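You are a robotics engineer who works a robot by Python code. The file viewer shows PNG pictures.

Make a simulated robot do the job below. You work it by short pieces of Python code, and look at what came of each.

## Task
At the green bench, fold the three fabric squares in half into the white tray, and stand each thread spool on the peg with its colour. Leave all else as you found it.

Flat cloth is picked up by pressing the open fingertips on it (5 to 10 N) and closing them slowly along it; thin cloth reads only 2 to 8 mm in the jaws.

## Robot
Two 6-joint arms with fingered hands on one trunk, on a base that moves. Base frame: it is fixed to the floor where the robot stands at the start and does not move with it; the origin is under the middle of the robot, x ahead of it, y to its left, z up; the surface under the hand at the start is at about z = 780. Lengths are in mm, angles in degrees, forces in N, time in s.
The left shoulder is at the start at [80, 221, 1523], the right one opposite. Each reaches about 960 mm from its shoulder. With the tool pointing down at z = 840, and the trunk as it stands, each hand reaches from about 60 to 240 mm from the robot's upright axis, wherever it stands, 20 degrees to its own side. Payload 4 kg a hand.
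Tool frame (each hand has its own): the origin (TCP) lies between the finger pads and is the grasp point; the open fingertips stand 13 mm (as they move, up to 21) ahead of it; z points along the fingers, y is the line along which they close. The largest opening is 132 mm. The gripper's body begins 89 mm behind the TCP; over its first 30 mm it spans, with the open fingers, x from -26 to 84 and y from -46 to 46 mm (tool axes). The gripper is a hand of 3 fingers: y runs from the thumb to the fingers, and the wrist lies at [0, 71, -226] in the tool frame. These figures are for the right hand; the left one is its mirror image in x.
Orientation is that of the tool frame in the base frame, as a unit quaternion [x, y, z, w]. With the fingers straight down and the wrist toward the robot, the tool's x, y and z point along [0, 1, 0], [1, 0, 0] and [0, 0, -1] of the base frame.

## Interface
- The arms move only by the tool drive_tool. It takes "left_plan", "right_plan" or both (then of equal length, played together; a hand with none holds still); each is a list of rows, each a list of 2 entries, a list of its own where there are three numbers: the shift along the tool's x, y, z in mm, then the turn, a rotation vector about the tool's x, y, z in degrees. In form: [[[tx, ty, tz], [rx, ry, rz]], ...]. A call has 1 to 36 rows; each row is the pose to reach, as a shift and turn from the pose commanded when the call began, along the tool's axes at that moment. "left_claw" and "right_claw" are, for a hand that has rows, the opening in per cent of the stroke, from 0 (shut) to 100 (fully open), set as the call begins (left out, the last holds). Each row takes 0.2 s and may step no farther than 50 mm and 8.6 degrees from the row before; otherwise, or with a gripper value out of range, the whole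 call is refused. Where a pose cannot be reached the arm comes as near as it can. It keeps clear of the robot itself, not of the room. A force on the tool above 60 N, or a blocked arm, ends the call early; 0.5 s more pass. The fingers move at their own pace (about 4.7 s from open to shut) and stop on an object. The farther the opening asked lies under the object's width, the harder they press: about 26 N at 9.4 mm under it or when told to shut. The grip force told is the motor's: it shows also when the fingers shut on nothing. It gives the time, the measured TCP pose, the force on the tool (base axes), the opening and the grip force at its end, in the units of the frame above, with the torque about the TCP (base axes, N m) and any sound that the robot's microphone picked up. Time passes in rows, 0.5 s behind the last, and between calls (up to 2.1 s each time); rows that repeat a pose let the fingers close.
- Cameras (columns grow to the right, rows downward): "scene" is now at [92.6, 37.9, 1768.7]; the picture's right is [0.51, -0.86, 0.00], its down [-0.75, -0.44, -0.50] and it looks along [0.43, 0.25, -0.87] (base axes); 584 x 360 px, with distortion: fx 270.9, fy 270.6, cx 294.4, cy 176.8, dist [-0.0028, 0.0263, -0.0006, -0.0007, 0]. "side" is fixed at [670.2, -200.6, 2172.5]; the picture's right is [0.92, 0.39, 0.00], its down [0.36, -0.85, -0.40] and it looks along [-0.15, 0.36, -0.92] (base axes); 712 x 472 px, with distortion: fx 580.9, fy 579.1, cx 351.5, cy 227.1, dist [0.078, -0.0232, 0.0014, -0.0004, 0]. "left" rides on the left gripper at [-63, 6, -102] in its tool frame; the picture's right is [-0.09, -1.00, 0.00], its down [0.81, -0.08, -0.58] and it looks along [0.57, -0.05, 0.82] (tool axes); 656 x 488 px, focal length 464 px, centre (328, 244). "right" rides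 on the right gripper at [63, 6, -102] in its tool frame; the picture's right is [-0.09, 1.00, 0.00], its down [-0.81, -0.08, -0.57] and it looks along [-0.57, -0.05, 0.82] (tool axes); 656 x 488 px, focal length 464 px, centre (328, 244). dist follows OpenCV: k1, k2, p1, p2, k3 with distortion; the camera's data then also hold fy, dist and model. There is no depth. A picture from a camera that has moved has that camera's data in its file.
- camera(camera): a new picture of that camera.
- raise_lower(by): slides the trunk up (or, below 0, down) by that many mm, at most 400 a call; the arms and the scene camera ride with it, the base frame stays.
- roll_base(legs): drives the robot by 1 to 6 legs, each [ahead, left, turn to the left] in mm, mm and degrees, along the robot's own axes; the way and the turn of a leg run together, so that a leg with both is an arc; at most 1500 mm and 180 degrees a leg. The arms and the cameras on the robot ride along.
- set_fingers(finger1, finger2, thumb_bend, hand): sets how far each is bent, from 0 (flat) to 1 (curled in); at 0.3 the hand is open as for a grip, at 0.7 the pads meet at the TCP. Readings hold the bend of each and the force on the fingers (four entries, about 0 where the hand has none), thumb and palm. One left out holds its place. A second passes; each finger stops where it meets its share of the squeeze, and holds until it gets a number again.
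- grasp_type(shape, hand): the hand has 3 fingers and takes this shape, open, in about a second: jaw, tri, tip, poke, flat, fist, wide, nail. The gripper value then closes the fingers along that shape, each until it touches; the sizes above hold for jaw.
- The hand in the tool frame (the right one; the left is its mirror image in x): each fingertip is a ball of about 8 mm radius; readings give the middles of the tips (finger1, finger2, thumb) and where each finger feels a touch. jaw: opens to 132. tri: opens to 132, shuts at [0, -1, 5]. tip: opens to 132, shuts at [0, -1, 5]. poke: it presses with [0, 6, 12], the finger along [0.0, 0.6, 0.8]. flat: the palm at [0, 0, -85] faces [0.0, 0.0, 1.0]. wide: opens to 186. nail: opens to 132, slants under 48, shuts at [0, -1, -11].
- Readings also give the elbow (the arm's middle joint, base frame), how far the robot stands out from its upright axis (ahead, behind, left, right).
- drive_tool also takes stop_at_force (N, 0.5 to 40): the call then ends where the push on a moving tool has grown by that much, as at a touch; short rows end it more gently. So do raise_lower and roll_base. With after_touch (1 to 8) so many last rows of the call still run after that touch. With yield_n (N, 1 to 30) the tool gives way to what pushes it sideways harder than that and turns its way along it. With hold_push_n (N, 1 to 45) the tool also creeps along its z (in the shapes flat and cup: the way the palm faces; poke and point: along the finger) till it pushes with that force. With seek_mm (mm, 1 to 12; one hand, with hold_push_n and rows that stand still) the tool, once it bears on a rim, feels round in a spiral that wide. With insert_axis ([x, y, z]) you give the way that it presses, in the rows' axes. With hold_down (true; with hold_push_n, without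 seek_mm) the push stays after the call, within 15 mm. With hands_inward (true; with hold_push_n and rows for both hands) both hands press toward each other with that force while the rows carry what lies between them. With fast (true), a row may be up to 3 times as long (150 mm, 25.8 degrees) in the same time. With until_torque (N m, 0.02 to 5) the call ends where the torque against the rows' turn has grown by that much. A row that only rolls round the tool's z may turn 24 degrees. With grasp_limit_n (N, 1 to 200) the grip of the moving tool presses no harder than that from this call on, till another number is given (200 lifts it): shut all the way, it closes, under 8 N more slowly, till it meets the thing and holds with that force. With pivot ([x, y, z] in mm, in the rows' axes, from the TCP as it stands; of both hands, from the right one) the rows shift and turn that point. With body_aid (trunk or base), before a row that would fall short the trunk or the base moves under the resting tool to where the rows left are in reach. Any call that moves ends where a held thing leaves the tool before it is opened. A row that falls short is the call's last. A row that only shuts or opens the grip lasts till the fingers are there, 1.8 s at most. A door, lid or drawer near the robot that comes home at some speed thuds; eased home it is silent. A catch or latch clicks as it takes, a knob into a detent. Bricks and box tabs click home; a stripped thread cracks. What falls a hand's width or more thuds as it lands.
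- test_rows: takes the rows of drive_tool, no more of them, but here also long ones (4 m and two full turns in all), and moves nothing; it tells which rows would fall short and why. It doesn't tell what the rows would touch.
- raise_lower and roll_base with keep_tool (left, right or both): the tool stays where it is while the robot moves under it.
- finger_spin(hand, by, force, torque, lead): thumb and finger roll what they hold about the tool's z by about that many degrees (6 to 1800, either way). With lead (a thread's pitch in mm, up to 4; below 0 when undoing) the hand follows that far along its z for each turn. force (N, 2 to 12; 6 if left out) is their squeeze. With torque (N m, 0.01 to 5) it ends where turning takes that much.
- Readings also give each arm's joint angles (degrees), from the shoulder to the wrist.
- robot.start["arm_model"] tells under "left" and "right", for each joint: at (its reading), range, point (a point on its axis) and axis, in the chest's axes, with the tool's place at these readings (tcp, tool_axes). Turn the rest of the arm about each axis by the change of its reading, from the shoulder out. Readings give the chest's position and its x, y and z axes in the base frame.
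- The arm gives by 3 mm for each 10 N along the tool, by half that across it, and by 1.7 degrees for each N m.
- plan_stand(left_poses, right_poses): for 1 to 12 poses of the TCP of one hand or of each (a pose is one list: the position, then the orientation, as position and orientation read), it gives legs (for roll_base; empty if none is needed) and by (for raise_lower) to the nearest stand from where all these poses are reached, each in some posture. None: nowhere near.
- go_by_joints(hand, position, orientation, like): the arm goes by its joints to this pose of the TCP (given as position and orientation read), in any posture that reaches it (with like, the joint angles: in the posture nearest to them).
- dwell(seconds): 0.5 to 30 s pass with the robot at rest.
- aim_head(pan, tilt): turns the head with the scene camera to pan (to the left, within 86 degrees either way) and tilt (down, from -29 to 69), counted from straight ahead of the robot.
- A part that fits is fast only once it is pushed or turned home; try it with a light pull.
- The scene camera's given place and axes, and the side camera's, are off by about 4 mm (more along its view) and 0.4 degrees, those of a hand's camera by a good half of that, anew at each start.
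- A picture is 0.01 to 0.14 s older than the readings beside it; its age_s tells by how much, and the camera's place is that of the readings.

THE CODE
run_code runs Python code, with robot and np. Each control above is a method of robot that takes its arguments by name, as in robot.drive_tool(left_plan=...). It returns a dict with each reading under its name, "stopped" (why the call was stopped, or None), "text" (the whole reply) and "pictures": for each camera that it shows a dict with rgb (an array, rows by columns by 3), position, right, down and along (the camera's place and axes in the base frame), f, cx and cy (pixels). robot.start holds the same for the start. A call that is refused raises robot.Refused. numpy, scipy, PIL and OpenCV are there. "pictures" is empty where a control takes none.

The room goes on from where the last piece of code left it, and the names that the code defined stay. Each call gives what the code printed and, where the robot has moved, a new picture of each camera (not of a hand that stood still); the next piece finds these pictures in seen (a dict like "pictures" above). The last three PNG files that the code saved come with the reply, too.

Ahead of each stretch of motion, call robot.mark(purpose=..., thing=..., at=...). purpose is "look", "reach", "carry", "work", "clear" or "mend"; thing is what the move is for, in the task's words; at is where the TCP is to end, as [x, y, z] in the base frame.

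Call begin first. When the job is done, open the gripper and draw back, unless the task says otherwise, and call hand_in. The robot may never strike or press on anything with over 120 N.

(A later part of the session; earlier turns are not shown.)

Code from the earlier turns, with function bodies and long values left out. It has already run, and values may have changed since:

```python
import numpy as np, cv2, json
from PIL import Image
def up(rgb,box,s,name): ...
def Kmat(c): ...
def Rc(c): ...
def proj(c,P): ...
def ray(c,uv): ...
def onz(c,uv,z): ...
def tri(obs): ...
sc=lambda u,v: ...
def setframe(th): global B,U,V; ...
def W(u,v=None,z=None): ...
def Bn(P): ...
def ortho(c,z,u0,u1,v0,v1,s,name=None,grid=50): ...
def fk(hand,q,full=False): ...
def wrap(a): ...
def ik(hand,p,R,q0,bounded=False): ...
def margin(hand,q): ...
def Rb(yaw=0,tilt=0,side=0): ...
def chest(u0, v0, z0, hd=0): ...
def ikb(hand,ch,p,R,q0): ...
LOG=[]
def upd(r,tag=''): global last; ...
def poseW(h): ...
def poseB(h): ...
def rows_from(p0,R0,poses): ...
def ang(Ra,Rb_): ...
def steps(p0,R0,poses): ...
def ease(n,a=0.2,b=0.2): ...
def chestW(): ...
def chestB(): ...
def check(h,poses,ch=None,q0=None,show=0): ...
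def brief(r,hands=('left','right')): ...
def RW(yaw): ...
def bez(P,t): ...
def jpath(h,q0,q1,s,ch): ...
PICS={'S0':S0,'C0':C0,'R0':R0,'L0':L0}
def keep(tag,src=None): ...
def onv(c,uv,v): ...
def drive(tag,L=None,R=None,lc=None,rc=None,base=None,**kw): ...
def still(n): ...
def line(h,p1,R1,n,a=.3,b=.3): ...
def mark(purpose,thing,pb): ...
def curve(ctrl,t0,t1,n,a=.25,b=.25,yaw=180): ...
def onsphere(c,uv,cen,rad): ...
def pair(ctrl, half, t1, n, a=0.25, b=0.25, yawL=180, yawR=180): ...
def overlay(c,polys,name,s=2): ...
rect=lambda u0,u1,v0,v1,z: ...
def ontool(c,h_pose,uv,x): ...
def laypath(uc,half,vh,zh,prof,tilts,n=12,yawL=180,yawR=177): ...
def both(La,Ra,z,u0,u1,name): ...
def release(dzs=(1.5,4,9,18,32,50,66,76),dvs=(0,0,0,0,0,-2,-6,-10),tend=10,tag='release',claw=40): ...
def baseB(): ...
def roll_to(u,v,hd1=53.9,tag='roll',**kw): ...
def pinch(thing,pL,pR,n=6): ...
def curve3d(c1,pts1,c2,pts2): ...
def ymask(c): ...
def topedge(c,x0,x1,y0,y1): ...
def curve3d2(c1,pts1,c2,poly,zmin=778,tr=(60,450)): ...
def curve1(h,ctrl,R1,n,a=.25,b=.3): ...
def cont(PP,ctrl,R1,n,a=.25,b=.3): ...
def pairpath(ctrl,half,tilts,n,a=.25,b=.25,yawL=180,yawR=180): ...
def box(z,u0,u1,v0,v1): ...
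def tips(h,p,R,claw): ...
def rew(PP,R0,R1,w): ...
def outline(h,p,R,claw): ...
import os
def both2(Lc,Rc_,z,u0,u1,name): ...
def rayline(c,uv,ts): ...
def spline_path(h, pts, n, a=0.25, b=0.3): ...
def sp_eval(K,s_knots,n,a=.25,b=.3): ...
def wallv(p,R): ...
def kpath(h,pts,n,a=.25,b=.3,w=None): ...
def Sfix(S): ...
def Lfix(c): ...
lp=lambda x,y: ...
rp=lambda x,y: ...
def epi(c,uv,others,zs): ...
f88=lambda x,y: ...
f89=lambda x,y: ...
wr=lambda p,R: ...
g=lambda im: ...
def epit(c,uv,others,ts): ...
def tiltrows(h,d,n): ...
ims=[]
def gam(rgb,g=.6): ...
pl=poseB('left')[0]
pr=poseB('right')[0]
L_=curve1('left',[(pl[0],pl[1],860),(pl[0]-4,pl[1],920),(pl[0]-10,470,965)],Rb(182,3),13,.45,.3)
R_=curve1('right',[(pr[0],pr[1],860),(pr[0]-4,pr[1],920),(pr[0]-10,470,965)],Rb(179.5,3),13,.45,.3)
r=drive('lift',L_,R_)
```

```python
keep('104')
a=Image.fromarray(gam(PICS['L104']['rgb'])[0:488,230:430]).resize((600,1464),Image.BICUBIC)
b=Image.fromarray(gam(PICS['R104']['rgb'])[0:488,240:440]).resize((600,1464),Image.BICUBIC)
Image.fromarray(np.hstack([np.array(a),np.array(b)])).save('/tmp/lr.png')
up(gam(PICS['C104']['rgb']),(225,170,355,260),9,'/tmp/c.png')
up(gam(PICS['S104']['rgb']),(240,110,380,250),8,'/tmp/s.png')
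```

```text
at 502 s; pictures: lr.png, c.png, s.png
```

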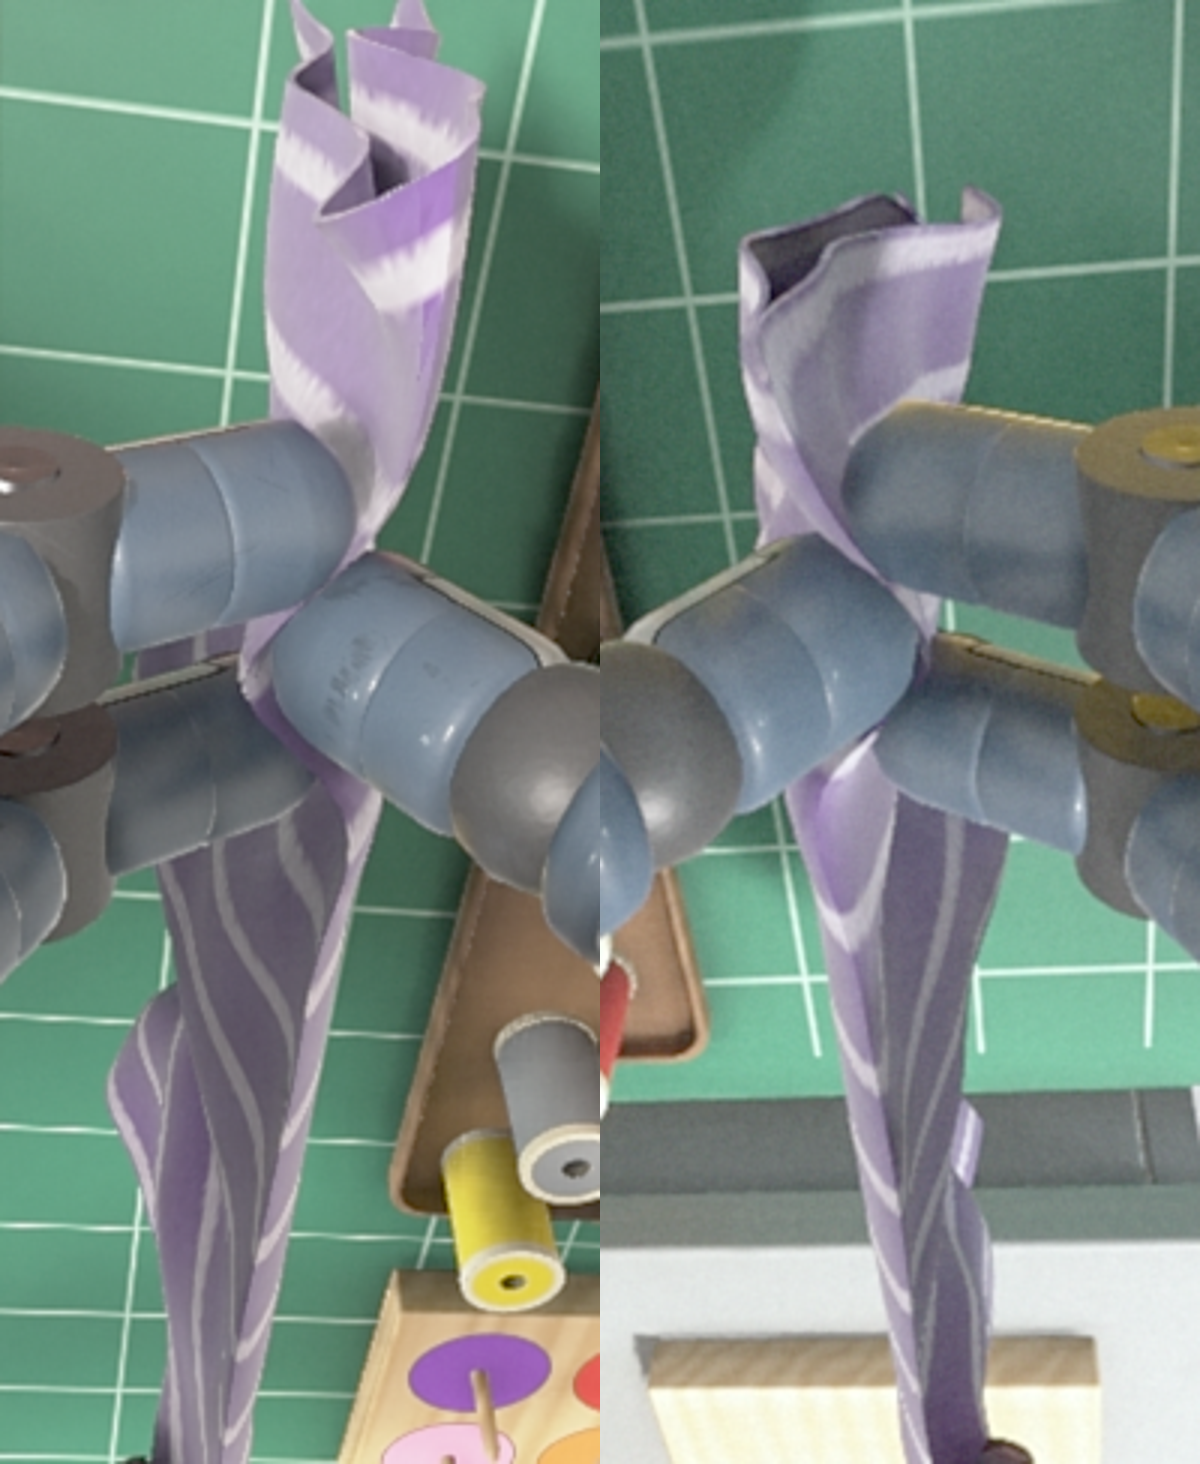

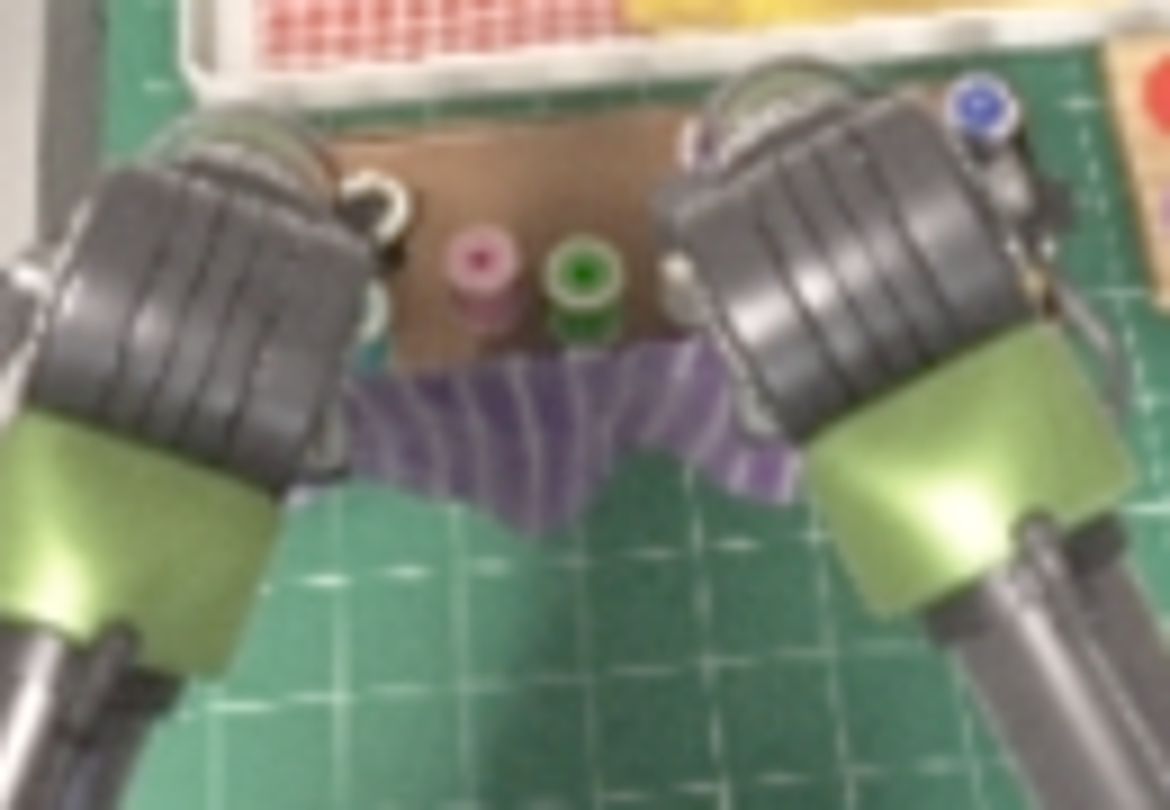

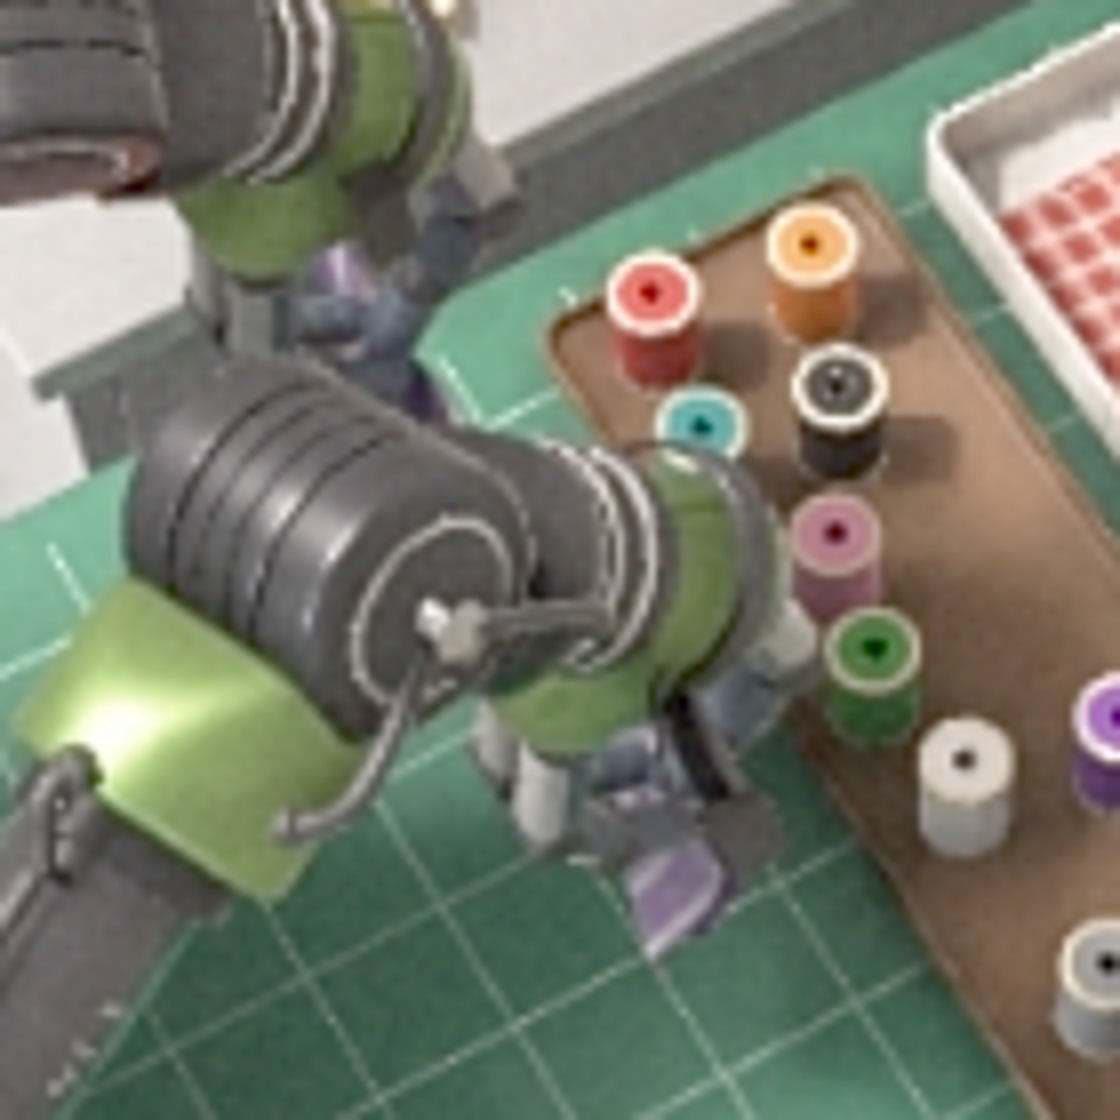

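```python
S=Sfix(PICS['S104']);Rr=PICS['R104'];Lc=Lfix(PICS['L104']);C=PICS['C104']
for rp in[(365,63),(373,72),(343,68),(288,80)]:
    for sp in[(321.8,229.4),(331,221)]:
        P,e=tri([(S,sp),(Rr,rp)]);print(rp,sp,Bn(P),e)
for px in[(225+360/9,170+485/9),(225+450/9,170+500/9),(225+540/9,170+540/9),(225+650/9,170+450/9),(225+780/9,170+505/9)]:
    print(px,[np.round(Bn(onz(C,[px],z)[0])) for z in(880,860,840)])
for px in[(330,0),(367,0),(391,30),(336,73)]:
    print(px,[np.round(Bn(onz(Lc,[px],z)[0])) for z in(950,920,880,860,840)])
for px in[(365,63),(343,68)]:
    print(px,[np.round(Bn(onz(Rr,[px],z)[0])) for z in(950,920,880,860,840)])
for px in[(230+150/3,1000/3),(230+110/3,1090/3)]:
    print(px,[np.round(Bn(onz(Lc,[px],z)[0])) for z in(950,920,880,860,840)])
```

```text
(365, 63) (321.8, 229.4) [156.2 458.  871.9] [array([0.7, 0.3]), array([3.3, 3.9])]
(365, 63) (331, 221) [190.8 461.9 990.8] [array([-1.6, -0.7]), array([-16.6, -21.4])]
(373, 72) (321.8, 229.4) [154.7 456.4 873.3] [array([-0.1, -0.1]), array([-0.5, -0.8])]
(373, 72) (331, 221) [191.7 461.  995.5] [array([-1.8, -1.1]), array([-18.6, -30. ])]
(343, 68) (321.8, 229.4) [144.1 466.2 836.6] [array([1.8, 0.5]), array([7.6, 6.7])]
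(343, 68) (331, 221) [184.7 465.7 972.8] [array([-1.2, -0.4]), array([-11.2, -11.2])]
(288, 80) (321.8, 229.4) [147.4 477.2 851.8] [array([ 6.1, -3. ]), array([37.3, -1. ])]
(288, 80) (331, 221) [165.6 480.9 917.8] [array([ 1.1, -0.3]), array([8.3, 1.4])]
(265.0, 223.88888888888889) [array([-11., 467., 880.]), array([-12., 475., 860.]), array([-14., 484., 840.])]
(275.0, 225.55555555555554) [array([ 23., 458., 880.]), array([ 22., 466., 860.]), array([ 21., 474., 840.])]
(285.0, 230.0) [array([ 55., 439., 880.]), array([ 55., 447., 860.]), array([ 55., 455., 840.])]
(297.22222222222223, 220.0) [array([100., 472., 880.]), array([101., 480., 860.]), array([101., 488., 840.])]
(311.6666666666667, 226.11111111111111) [array([146., 445., 880.]), array([148., 453., 860.]), array([150., 461., 840.])]
(330, 0) [array([-76., 462., 950.]), array([-72., 464., 920.]), array([-67., 467., 880.]), array([-65., 468., 860.]), array([-62., 470., 840.])]
(367, 0) [array([-77., 470., 950.]), array([-74., 474., 920.]), array([-69., 480., 880.]), array([-66., 483., 860.]), array([-64., 486., 840.])]
(391, 30) [array([-72., 477., 950.]), array([-67., 483., 920.]), array([-60., 491., 880.]), array([-57., 495., 860.]), array([-53., 499., 840.])]
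(336, 73) [array([-61., 465., 950.]), array([-53., 468., 920.]), array([-43., 473., 880.]), array([-37., 475., 860.]), array([-32., 477., 840.])]
(365, 63) [array([177., 460., 950.]), array([170., 459., 920.]), array([160., 459., 880.]), array([155., 459., 860.]), array([150., 459., 840.])]
(343, 68) [array([177., 465., 950.]), array([169., 466., 920.]), array([159., 468., 880.]), array([154., 469., 860.]), array([148., 469., 840.])]
(280.0, 333.3333333333333) [array([ 29., 458., 950.]), array([ 60., 459., 920.]), array([102., 461., 880.]), array([123., 462., 860.]), array([144., 462., 840.])]
(266.6666666666667, 363.3333333333333) [array([ 45., 454., 950.]), array([ 80., 455., 920.]), array([128., 455., 880.]), array([152., 455., 860.]), array([176., 455., 840.])]
at 502 s; pictures: none, as the robot has not moved
```

```python
ch0=chestB()
def chz(z):
    c=[np.array(x,float).copy() for x in ch0];c[0][2]=z;return tuple(c)
half=86.3;uc=45
Lp,Rp=pairpath([(uc+5,640,985),(uc,815,985),(uc,824,897)],half,[(.55,12),(.8,21),(1,27)],19,.15,.4,yawL=182,yawR=179)
def arc(uc,half,vh,zh,r,sg,yw):
    return [(np.array([uc+sg*half,vh-rr*np.sin(np.radians(th)),zh+rr*np.cos(np.radians(th))]),Rb(yw,t)) for th,rr,t in[(17,r,21),(31,r,15),(46,r,14),(60,r+3,17),(72,r+8,20)]]
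for z in(1496,1450,1420,1403,1380,1360,1334):
    out=[]
    for h,PP,sg,yw in(('left',Lp,-1,182),('right',Rp,1,177)):
        m,e,qs=check(h,[poseB(h)]*3+PP,chz(z));m2,e2,q2=check(h,arc(uc,half,848,788,105,sg,yw),chz(z),qs[-1])
        out+=[m,e,m2,e2]
    print(z,out)
for i in(14,15,16,48,49,50):
    t,r=LOG[i];print(i,t,r['clock'],r['chest position'][2],Bn(r['left_position']),Bn(r['right_position']))
```

```text
1496 [np.float64(10.1), np.float64(6.8), np.float64(10.1), np.float64(11.2), np.float64(10.1), np.float64(10.0), np.float64(10.1), np.float64(14.7)]
1450 [np.float64(11.4), np.float64(0.0), np.float64(24.2), np.float64(0.0), np.float64(11.1), np.float64(0.0), np.float64(28.8), np.float64(0.0)]
1420 [np.float64(10.1), np.float64(0.0), np.float64(19.0), np.float64(0.0), np.float64(9.8), np.float64(0.0), np.float64(24.4), np.float64(0.0)]
1403 [np.float64(9.4), np.float64(0.0), np.float64(17.0), np.float64(0.0), np.float64(9.1), np.float64(0.0), np.float64(22.0), np.float64(0.0)]
1380 [np.float64(8.5), np.float64(0.0), np.float64(14.7), np.float64(0.0), np.float64(8.2), np.float64(0.0), np.float64(19.4), np.float64(0.0)]
1360 [np.float64(7.7), np.float64(0.0), np.float64(13.2), np.float64(0.0), np.float64(7.4), np.float64(0.0), np.float64(17.5), np.float64(0.0)]
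1334 [np.float64(6.8), np.float64(0.0), np.float64(11.5), np.float64(0.0), np.float64(6.4), np.float64(0.0), np.float64(15.5), np.float64(0.0)]
14 release 41.1 1323.1 [-35.9 706.2 905.6] [152.3 705.3 905.8]
15 back 43.6 1323.1 [-68.  401.9 871.1] [122.4 402.  870.1]
16 roll 46.0 1323.1 [194.7 402.2 870.8] [385.  402.  869.7]
48 lift 119.4 1403.5 [154.  469.9 975.4] [336.7 469.3 973.8]
49 carry 124.9 1403.5 [147.3 832.  908.1] [329.2 832.2 908.2]
50 lay 128.0 1403.5 [147.4 737.8 821.2] [329.6 737.9 821.8]
at 502 s; pictures: none, as the robot has not moved
```

```python
mark('carry','purple fabric square',(143,471,963))
r=upd(robot.raise_lower(by=-150,keep_tool='both'),'trunk');brief(r)
```

```text
stopped: None t 504.6 base [42.6, -27.3, 53.8] chest z 1346.0
left [-29.7 470.5 963.5] z [   0.    5. -100.] yaw -178.1 F [ 2.6 -0.1 -0.2] w 7.5 grip 25.8 q [-25.2, 3.3, 0.0, 131.1, -18.1, -94.3, -160.7]
right [143.2 470.6 962.7] z [  -0.    5. -100.] yaw 179.5 F [-2.4 -0.4 -0.3] w 8.1 grip 25.9 q [-23.5, 2.9, 0.0, 131.5, -16.1, -94.0, -163.1]
at 505 s; pictures: scene, side
```

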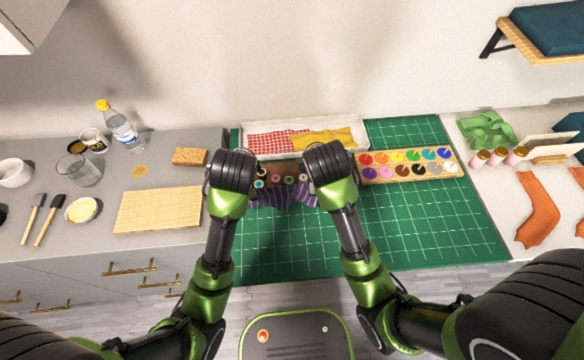

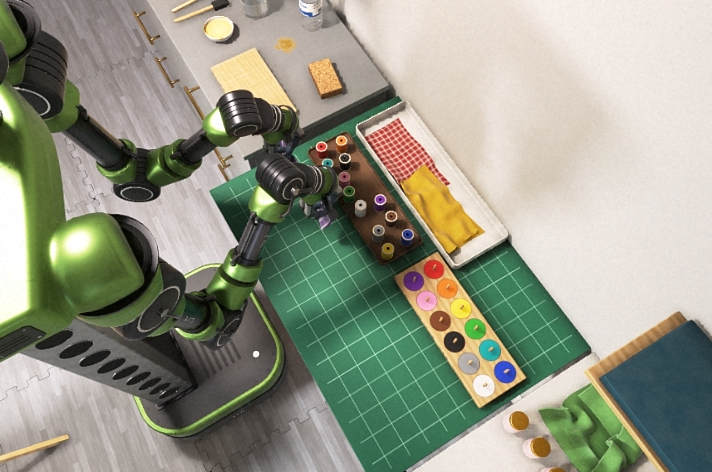

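```python
keep('105')
a=Image.fromarray(gam(PICS['C104']['rgb'])[195:245,245:335]).resize((1080,600),Image.BICUBIC)
b=Image.fromarray(gam(PICS['C105']['rgb'])[175:225,240:330]).resize((1080,600),Image.BICUBIC)
Image.fromarray(np.vstack([np.array(a),np.array(b)])).save('/tmp/c.png')
print(Bn(PICS['C104']['position']),Bn(PICS['C105']['position']),Bn(PICS['S105']['position']))
```

```text
[  58.   108.7 1743.9] [  58.   109.2 1594. ] [ 659.7  232.8 2172.5]
at 505 s; pictures: c.png
```

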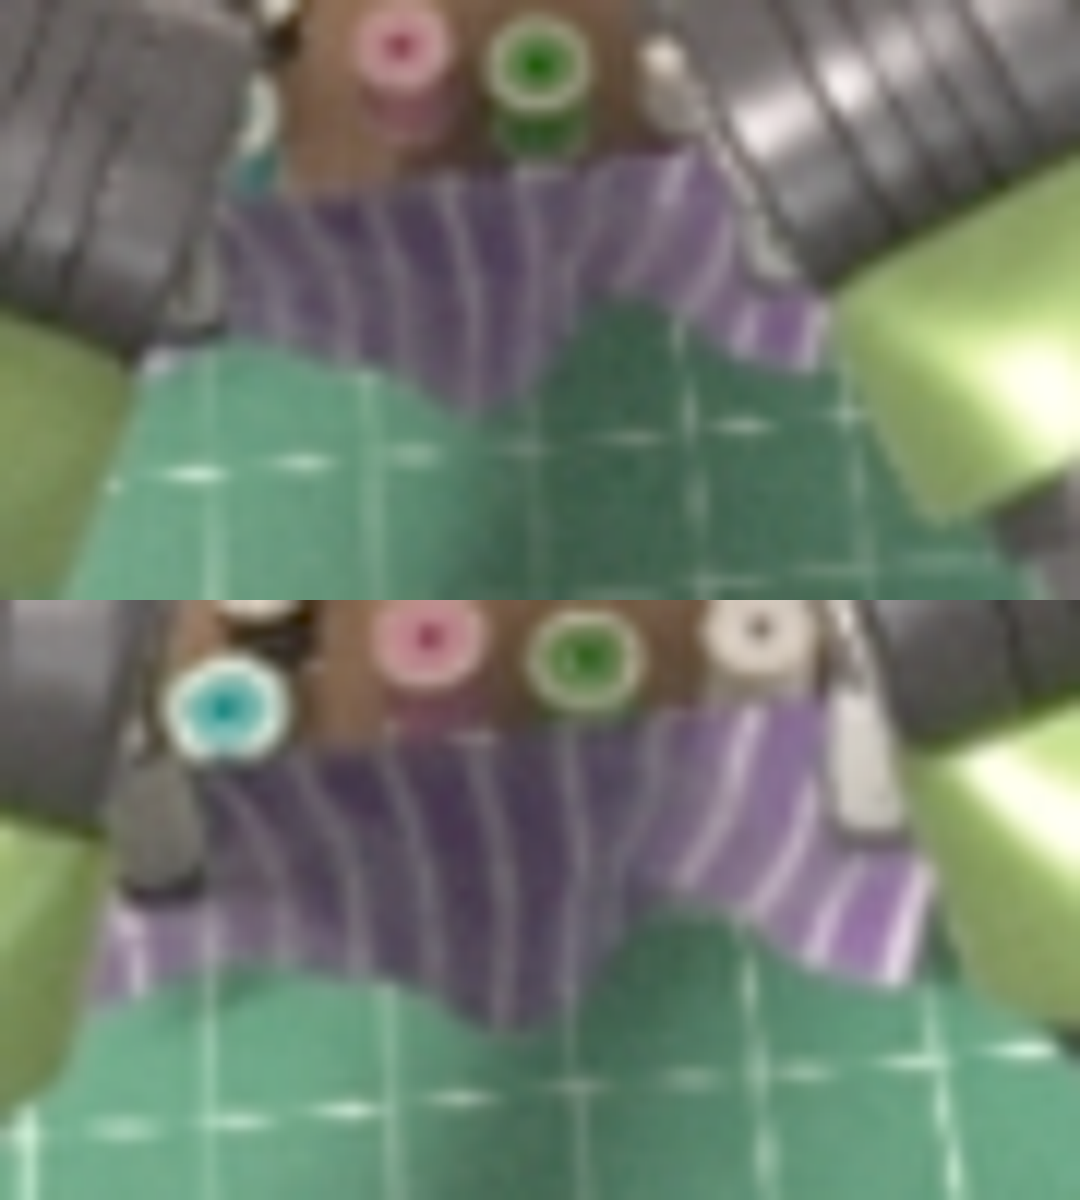

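```python
C5=PICS['C105'];C4=PICS['C104']
print([ (Bn(P),e) for P,e in [tri([(C5,(316-.5,207.1-.5)),(Sfix(PICS['S105']),(321.8-.5,229.4-.5))])]])
for a,b in[((475,415),(505,430)),((810,372),(905,385)),((635,298),(690,305)),((345,365),(355,380))]:
    P,e=tri([(C4,(245+a[0]/12-.5,195+a[1]/12-.5)),(C5,(240+b[0]/12-.5,175+b[1]/12-.5))]);print(Bn(P),e)
```

```text
[(array([150.5, 456.1, 862.6]), [array([-0.4, -0.6]), array([-0.4,  0.8])])]
[ 51.4 444.  876.8] [array([-0.4,  0.1]), array([ 0.4, -0.1])]
[149.4 453.7 863.4] [array([0.1, 0. ]), array([-0.1, -0. ])]
[100.3 484.2 855.9] [array([-0.4,  0. ]), array([ 0.4, -0. ])]
[ 14.9 468.5 860.6] [array([-0.4,  0.1]), array([ 0.4, -0.1])]
at 505 s; pictures: none, as the robot has not moved
```

```python
half=(poseB('right')[0][0]-poseB('left')[0][0])/2-0.5;uc=45
Lp,Rp=pairpath([(uc+6,500,1010),(uc+3,680,1010),(uc,822,1000),(uc,828,908)],half,[(.55,14),(.8,24),(1,28)],21,.2,.4,yawL=182,yawR=179)
print(half,max(wallv(p,R) for p,R in Rp));print([np.round(p) for p,R in Rp])
print(check('left',Lp)[:2],check('right',Rp)[:2])
assert max(wallv(p,R) for p,R in Rp)<=861
mark('carry','purple fabric square',Rp[-1][0])
r=drive('carry',Lp,Rp);brief(r)
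```

```text
85.96858747375745 859.8721425472536
[array([143., 475., 968.]), array([141., 485., 976.]), array([140., 501., 983.]), array([139., 524., 990.]), array([138., 548., 995.]), array([137., 573., 998.]), array([136., 597., 999.]), array([ 136.,  622., 1000.]), array([135., 647., 999.]), array([134., 671., 998.]), array([134., 696., 995.]), array([133., 720., 991.]), array([133., 744., 986.]), array([132., 767., 978.]), array([132., 788., 968.]), array([131., 804., 956.]), array([131., 815., 944.]), array([131., 822., 932.]), array([131., 826., 921.]), array([131., 827., 913.]), array([131., 828., 908.])]
(np.float64(6.5), np.float64(0.0)) (np.float64(6.3), np.float64(0.0))
stopped: None t 509.4 base [42.6, -27.3, 53.8] chest z 1346.1
left [-41.3 828.5 906.7] z [  0.  47. -88.] yaw -177.7 F [ 0.5  0.5 -0.7] w 7.2 grip 25.9 q [-12.7, 33.9, 0.0, 65.7, -23.3, -34.4, -154.0]
right [131.  828.7 908.7] z [  0.  47. -88.] yaw 179.0 F [-1.7 -1.   0.5] w 8.1 grip 25.9 q [-14.3, 34.6, 0.0, 64.7, -25.2, -34.5, -152.9]
at 509 s; pictures: scene, right, left, side
```

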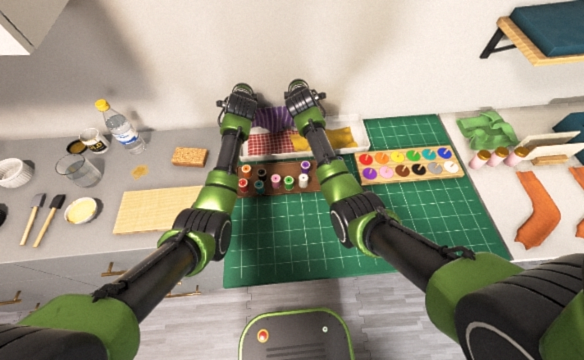

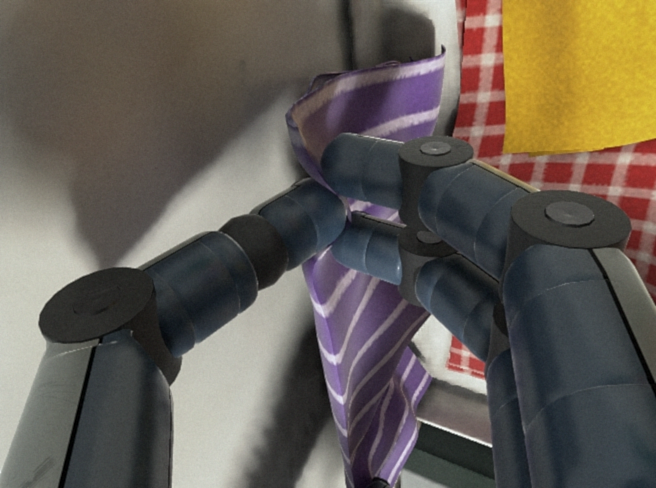

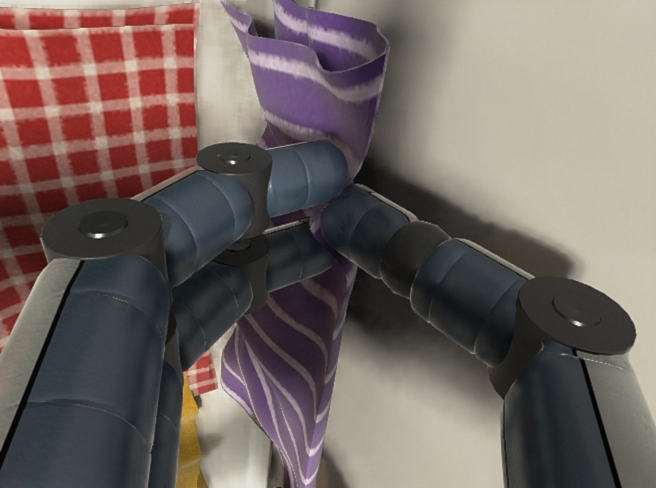

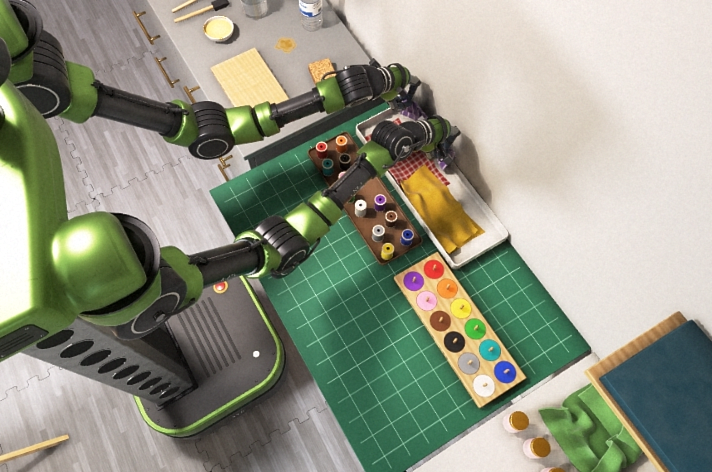

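```python
keep('106')
up(gam(PICS['C106']['rgb']),(225,85,325,165),12,'/tmp/c.png')
up(gam(PICS['S106']['rgb']),(370,70,490,200),9,'/tmp/s.png')
a=Image.fromarray(gam(PICS['L106']['rgb'])[0:488,170:420]).resize((750,1464),Image.BICUBIC)
b=Image.fromarray(gam(PICS['R106']['rgb'])[0:488,250:500]).resize((750,1464),Image.BICUBIC)
Image.fromarray(np.hstack([np.array(a),np.array(b)])).save('/tmp/lr.png')
```

```text
at 509 s; pictures: c.png, s.png, lr.png
```

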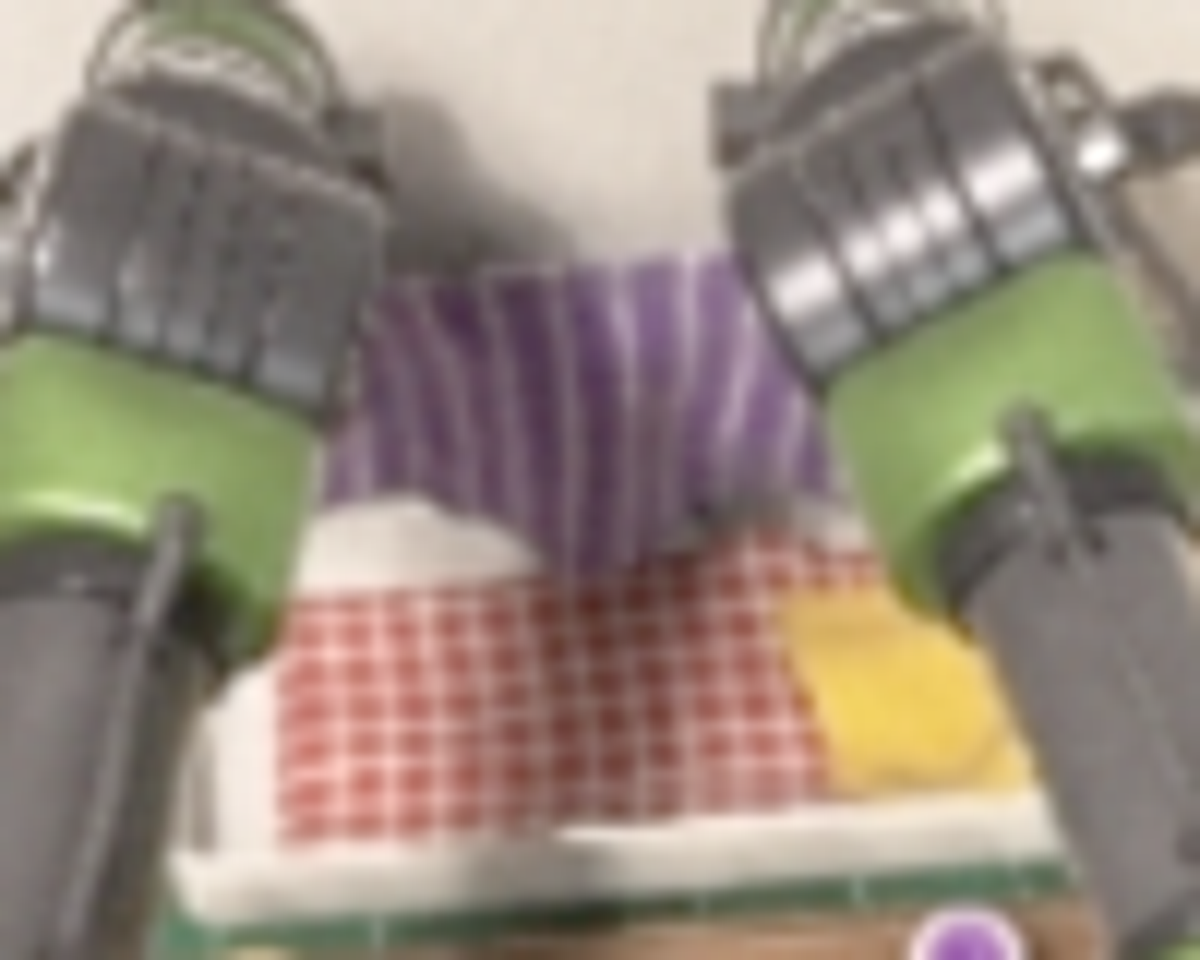

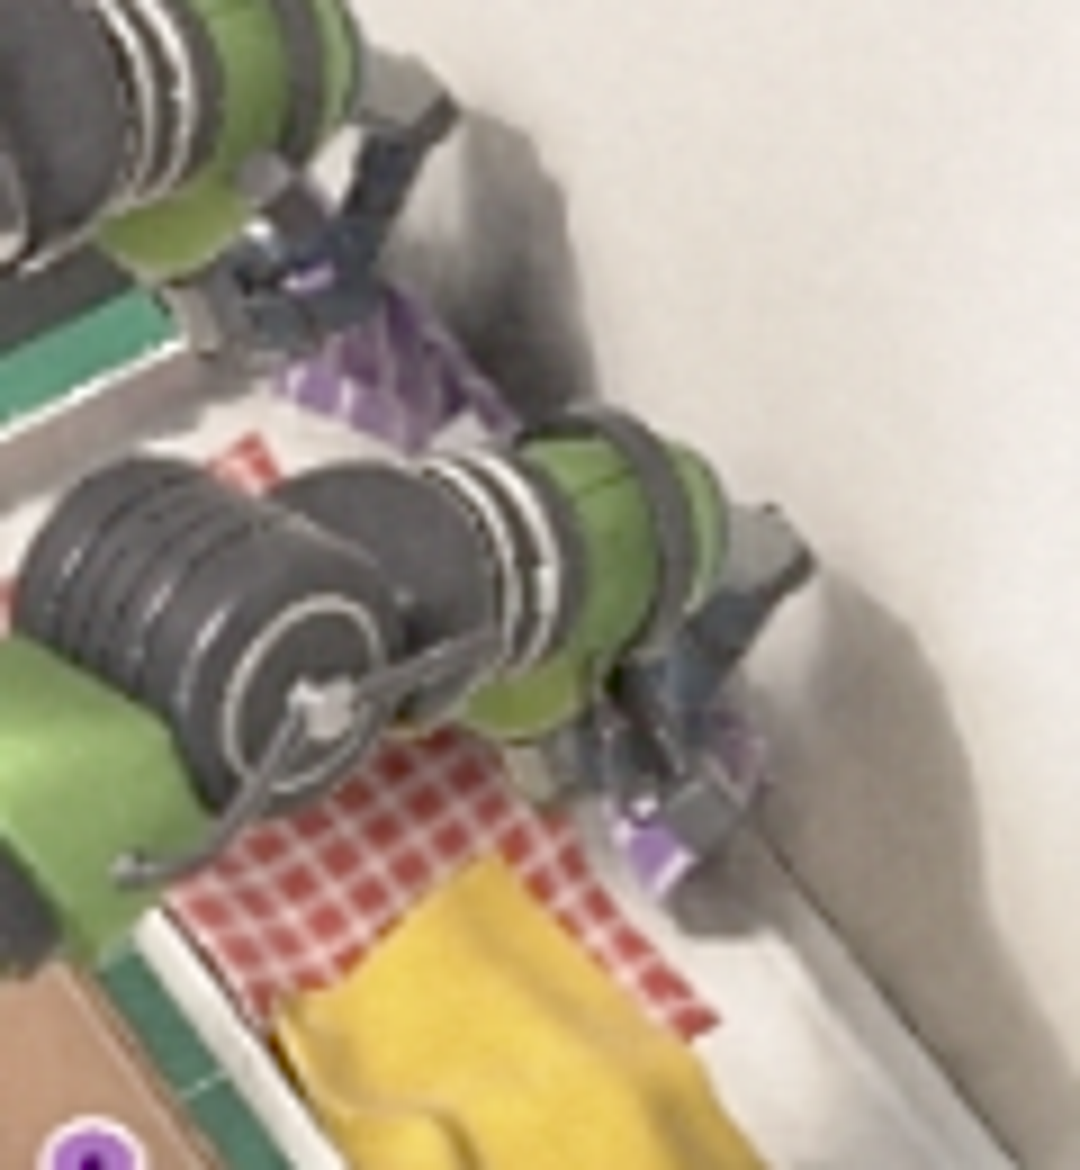

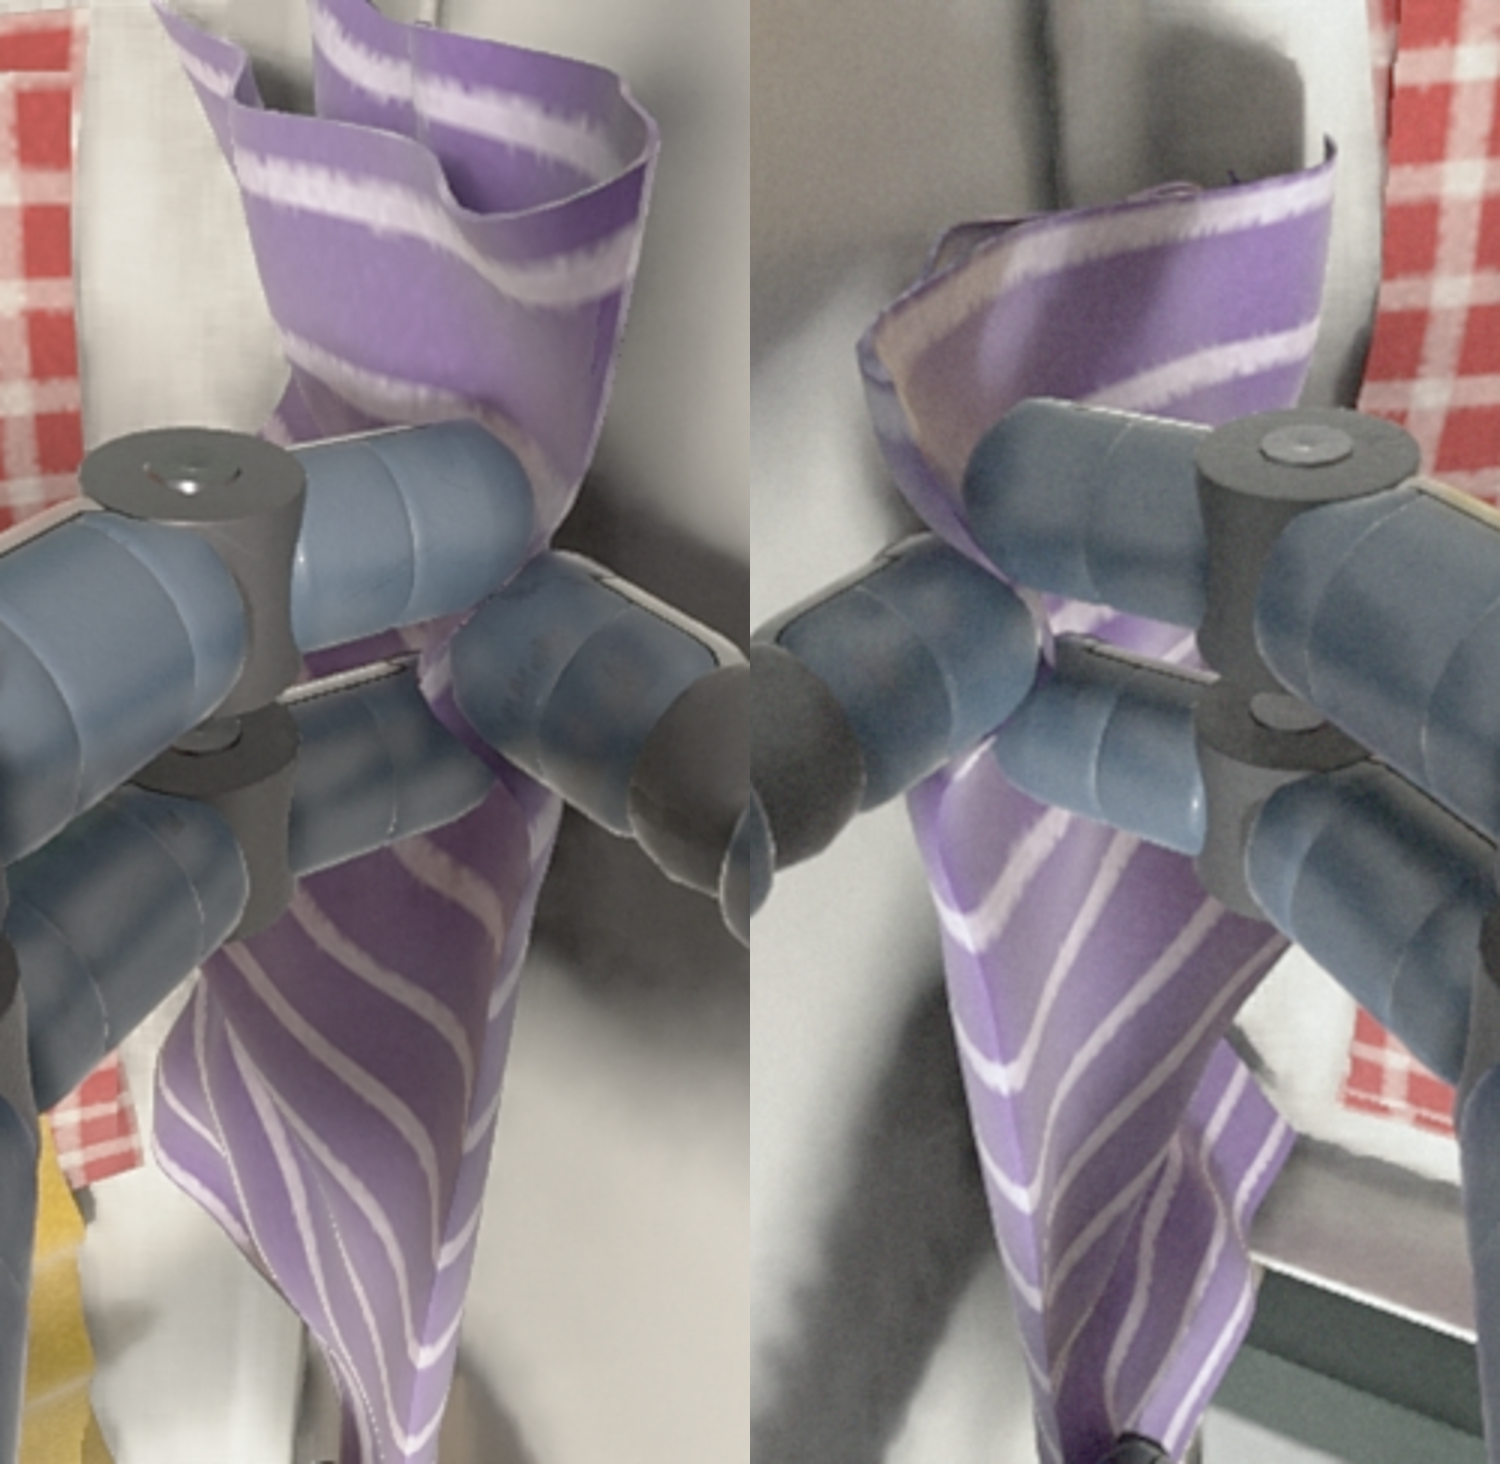

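```python
half=(poseB('right')[0][0]-poseB('left')[0][0])/2-0.2
def laykey(h,sg,yw,dzend):
    pts=[(828,897,27),(823,887,24),(811,881,20),(790,872,16),(769,857,15),(751,839+dzend*.5,17),(738,821+dzend,20)]
    return kpath(h,[(uc+sg*half,v,z,yw,t) for v,z,t in pts],16,.2,.3)
Lp=laykey('left',-1,182,0);Rp=laykey('right',1,178,5)
print(max(wallv(p,R) for p,R in Rp+Lp),[np.round(p[1:]) for p,R in Rp]);print(check('left',Lp)[:2],check('right',Rp)[:2])
assert max(wallv(p,R) for p,R in Rp+Lp)<=862
mark('work','purple fabric square',Rp[-1][0])
r=drive('lay',Lp,Rp);brief(r)
```

```text
861.3556307271383 [array([829., 906.]), array([828., 900.]), array([826., 891.]), array([819., 884.]), array([810., 880.]), array([800., 877.]), array([791., 873.]), array([783., 868.]), array([775., 862.]), array([767., 856.]), array([760., 850.]), array([752., 843.]), array([747., 837.]), array([742., 832.]), array([739., 828.]), array([738., 826.])]
(np.float64(12.8), np.float64(0.0)) (np.float64(15.4), np.float64(0.0))
stopped: None t 513.4 base [42.6, -27.3, 53.8] chest z 1346.1
left [-41.2 737.7 820.8] z [ -0.  34. -94.] yaw -178.1 F [ 1.   0.2 -0.7] w 7.2 grip 26.5 q [-14.5, 22.0, 0.0, 73.9, -22.6, -38.6, -153.3]
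right [131.4 737.9 825.8] z [ -0.  34. -94.] yaw 178.0 F [-2.8 -0.6  0.3] w 8.1 grip 25.8 q [-16.0, 22.8, 0.0, 73.6, -23.8, -39.7, -151.8]
at 513 s; pictures: scene, right, left, side
```

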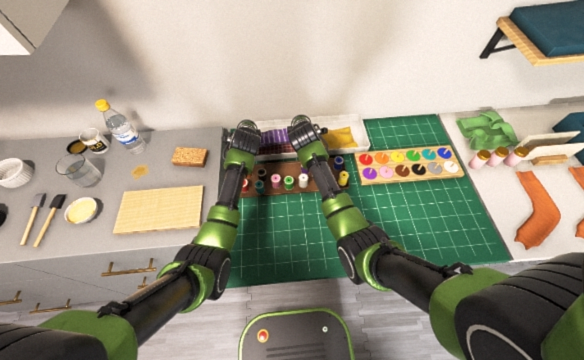

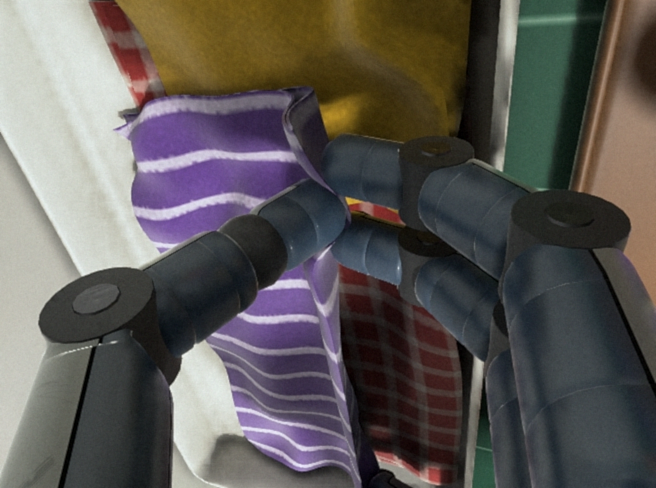

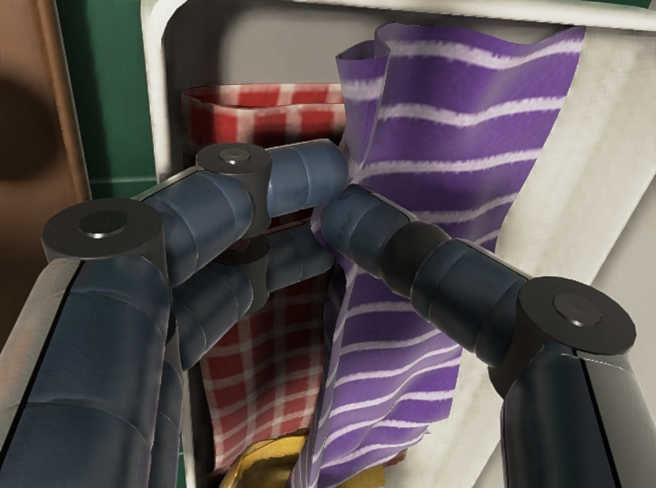

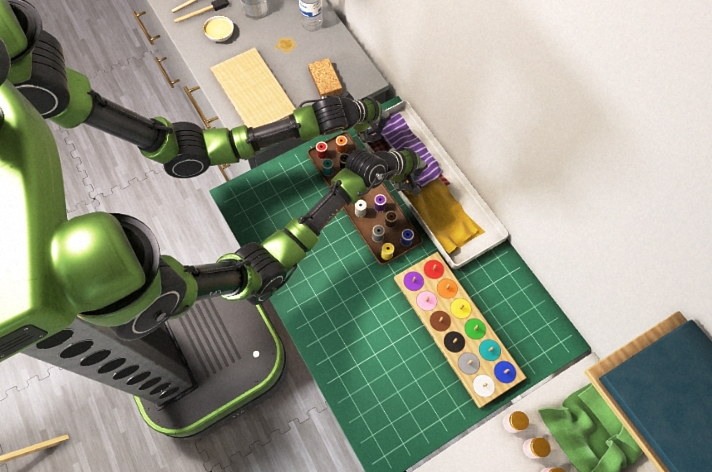

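```python
keep('107')
ortho(Sfix(PICS['S107']),792,-120,260,680,880,4,'/tmp/s.png',grid=25)
both2(Lfix(PICS['L107']),PICS['R107'],795,-130,260,'/tmp/h.png')
Image.fromarray(np.hstack([gam(PICS['L107']['rgb']),gam(PICS['R107']['rgb'])])).resize((1968,732),Image.BICUBIC).save('/tmp/lr.png')
```

```text
at 513 s; pictures: s.png, h.png, lr.png
```

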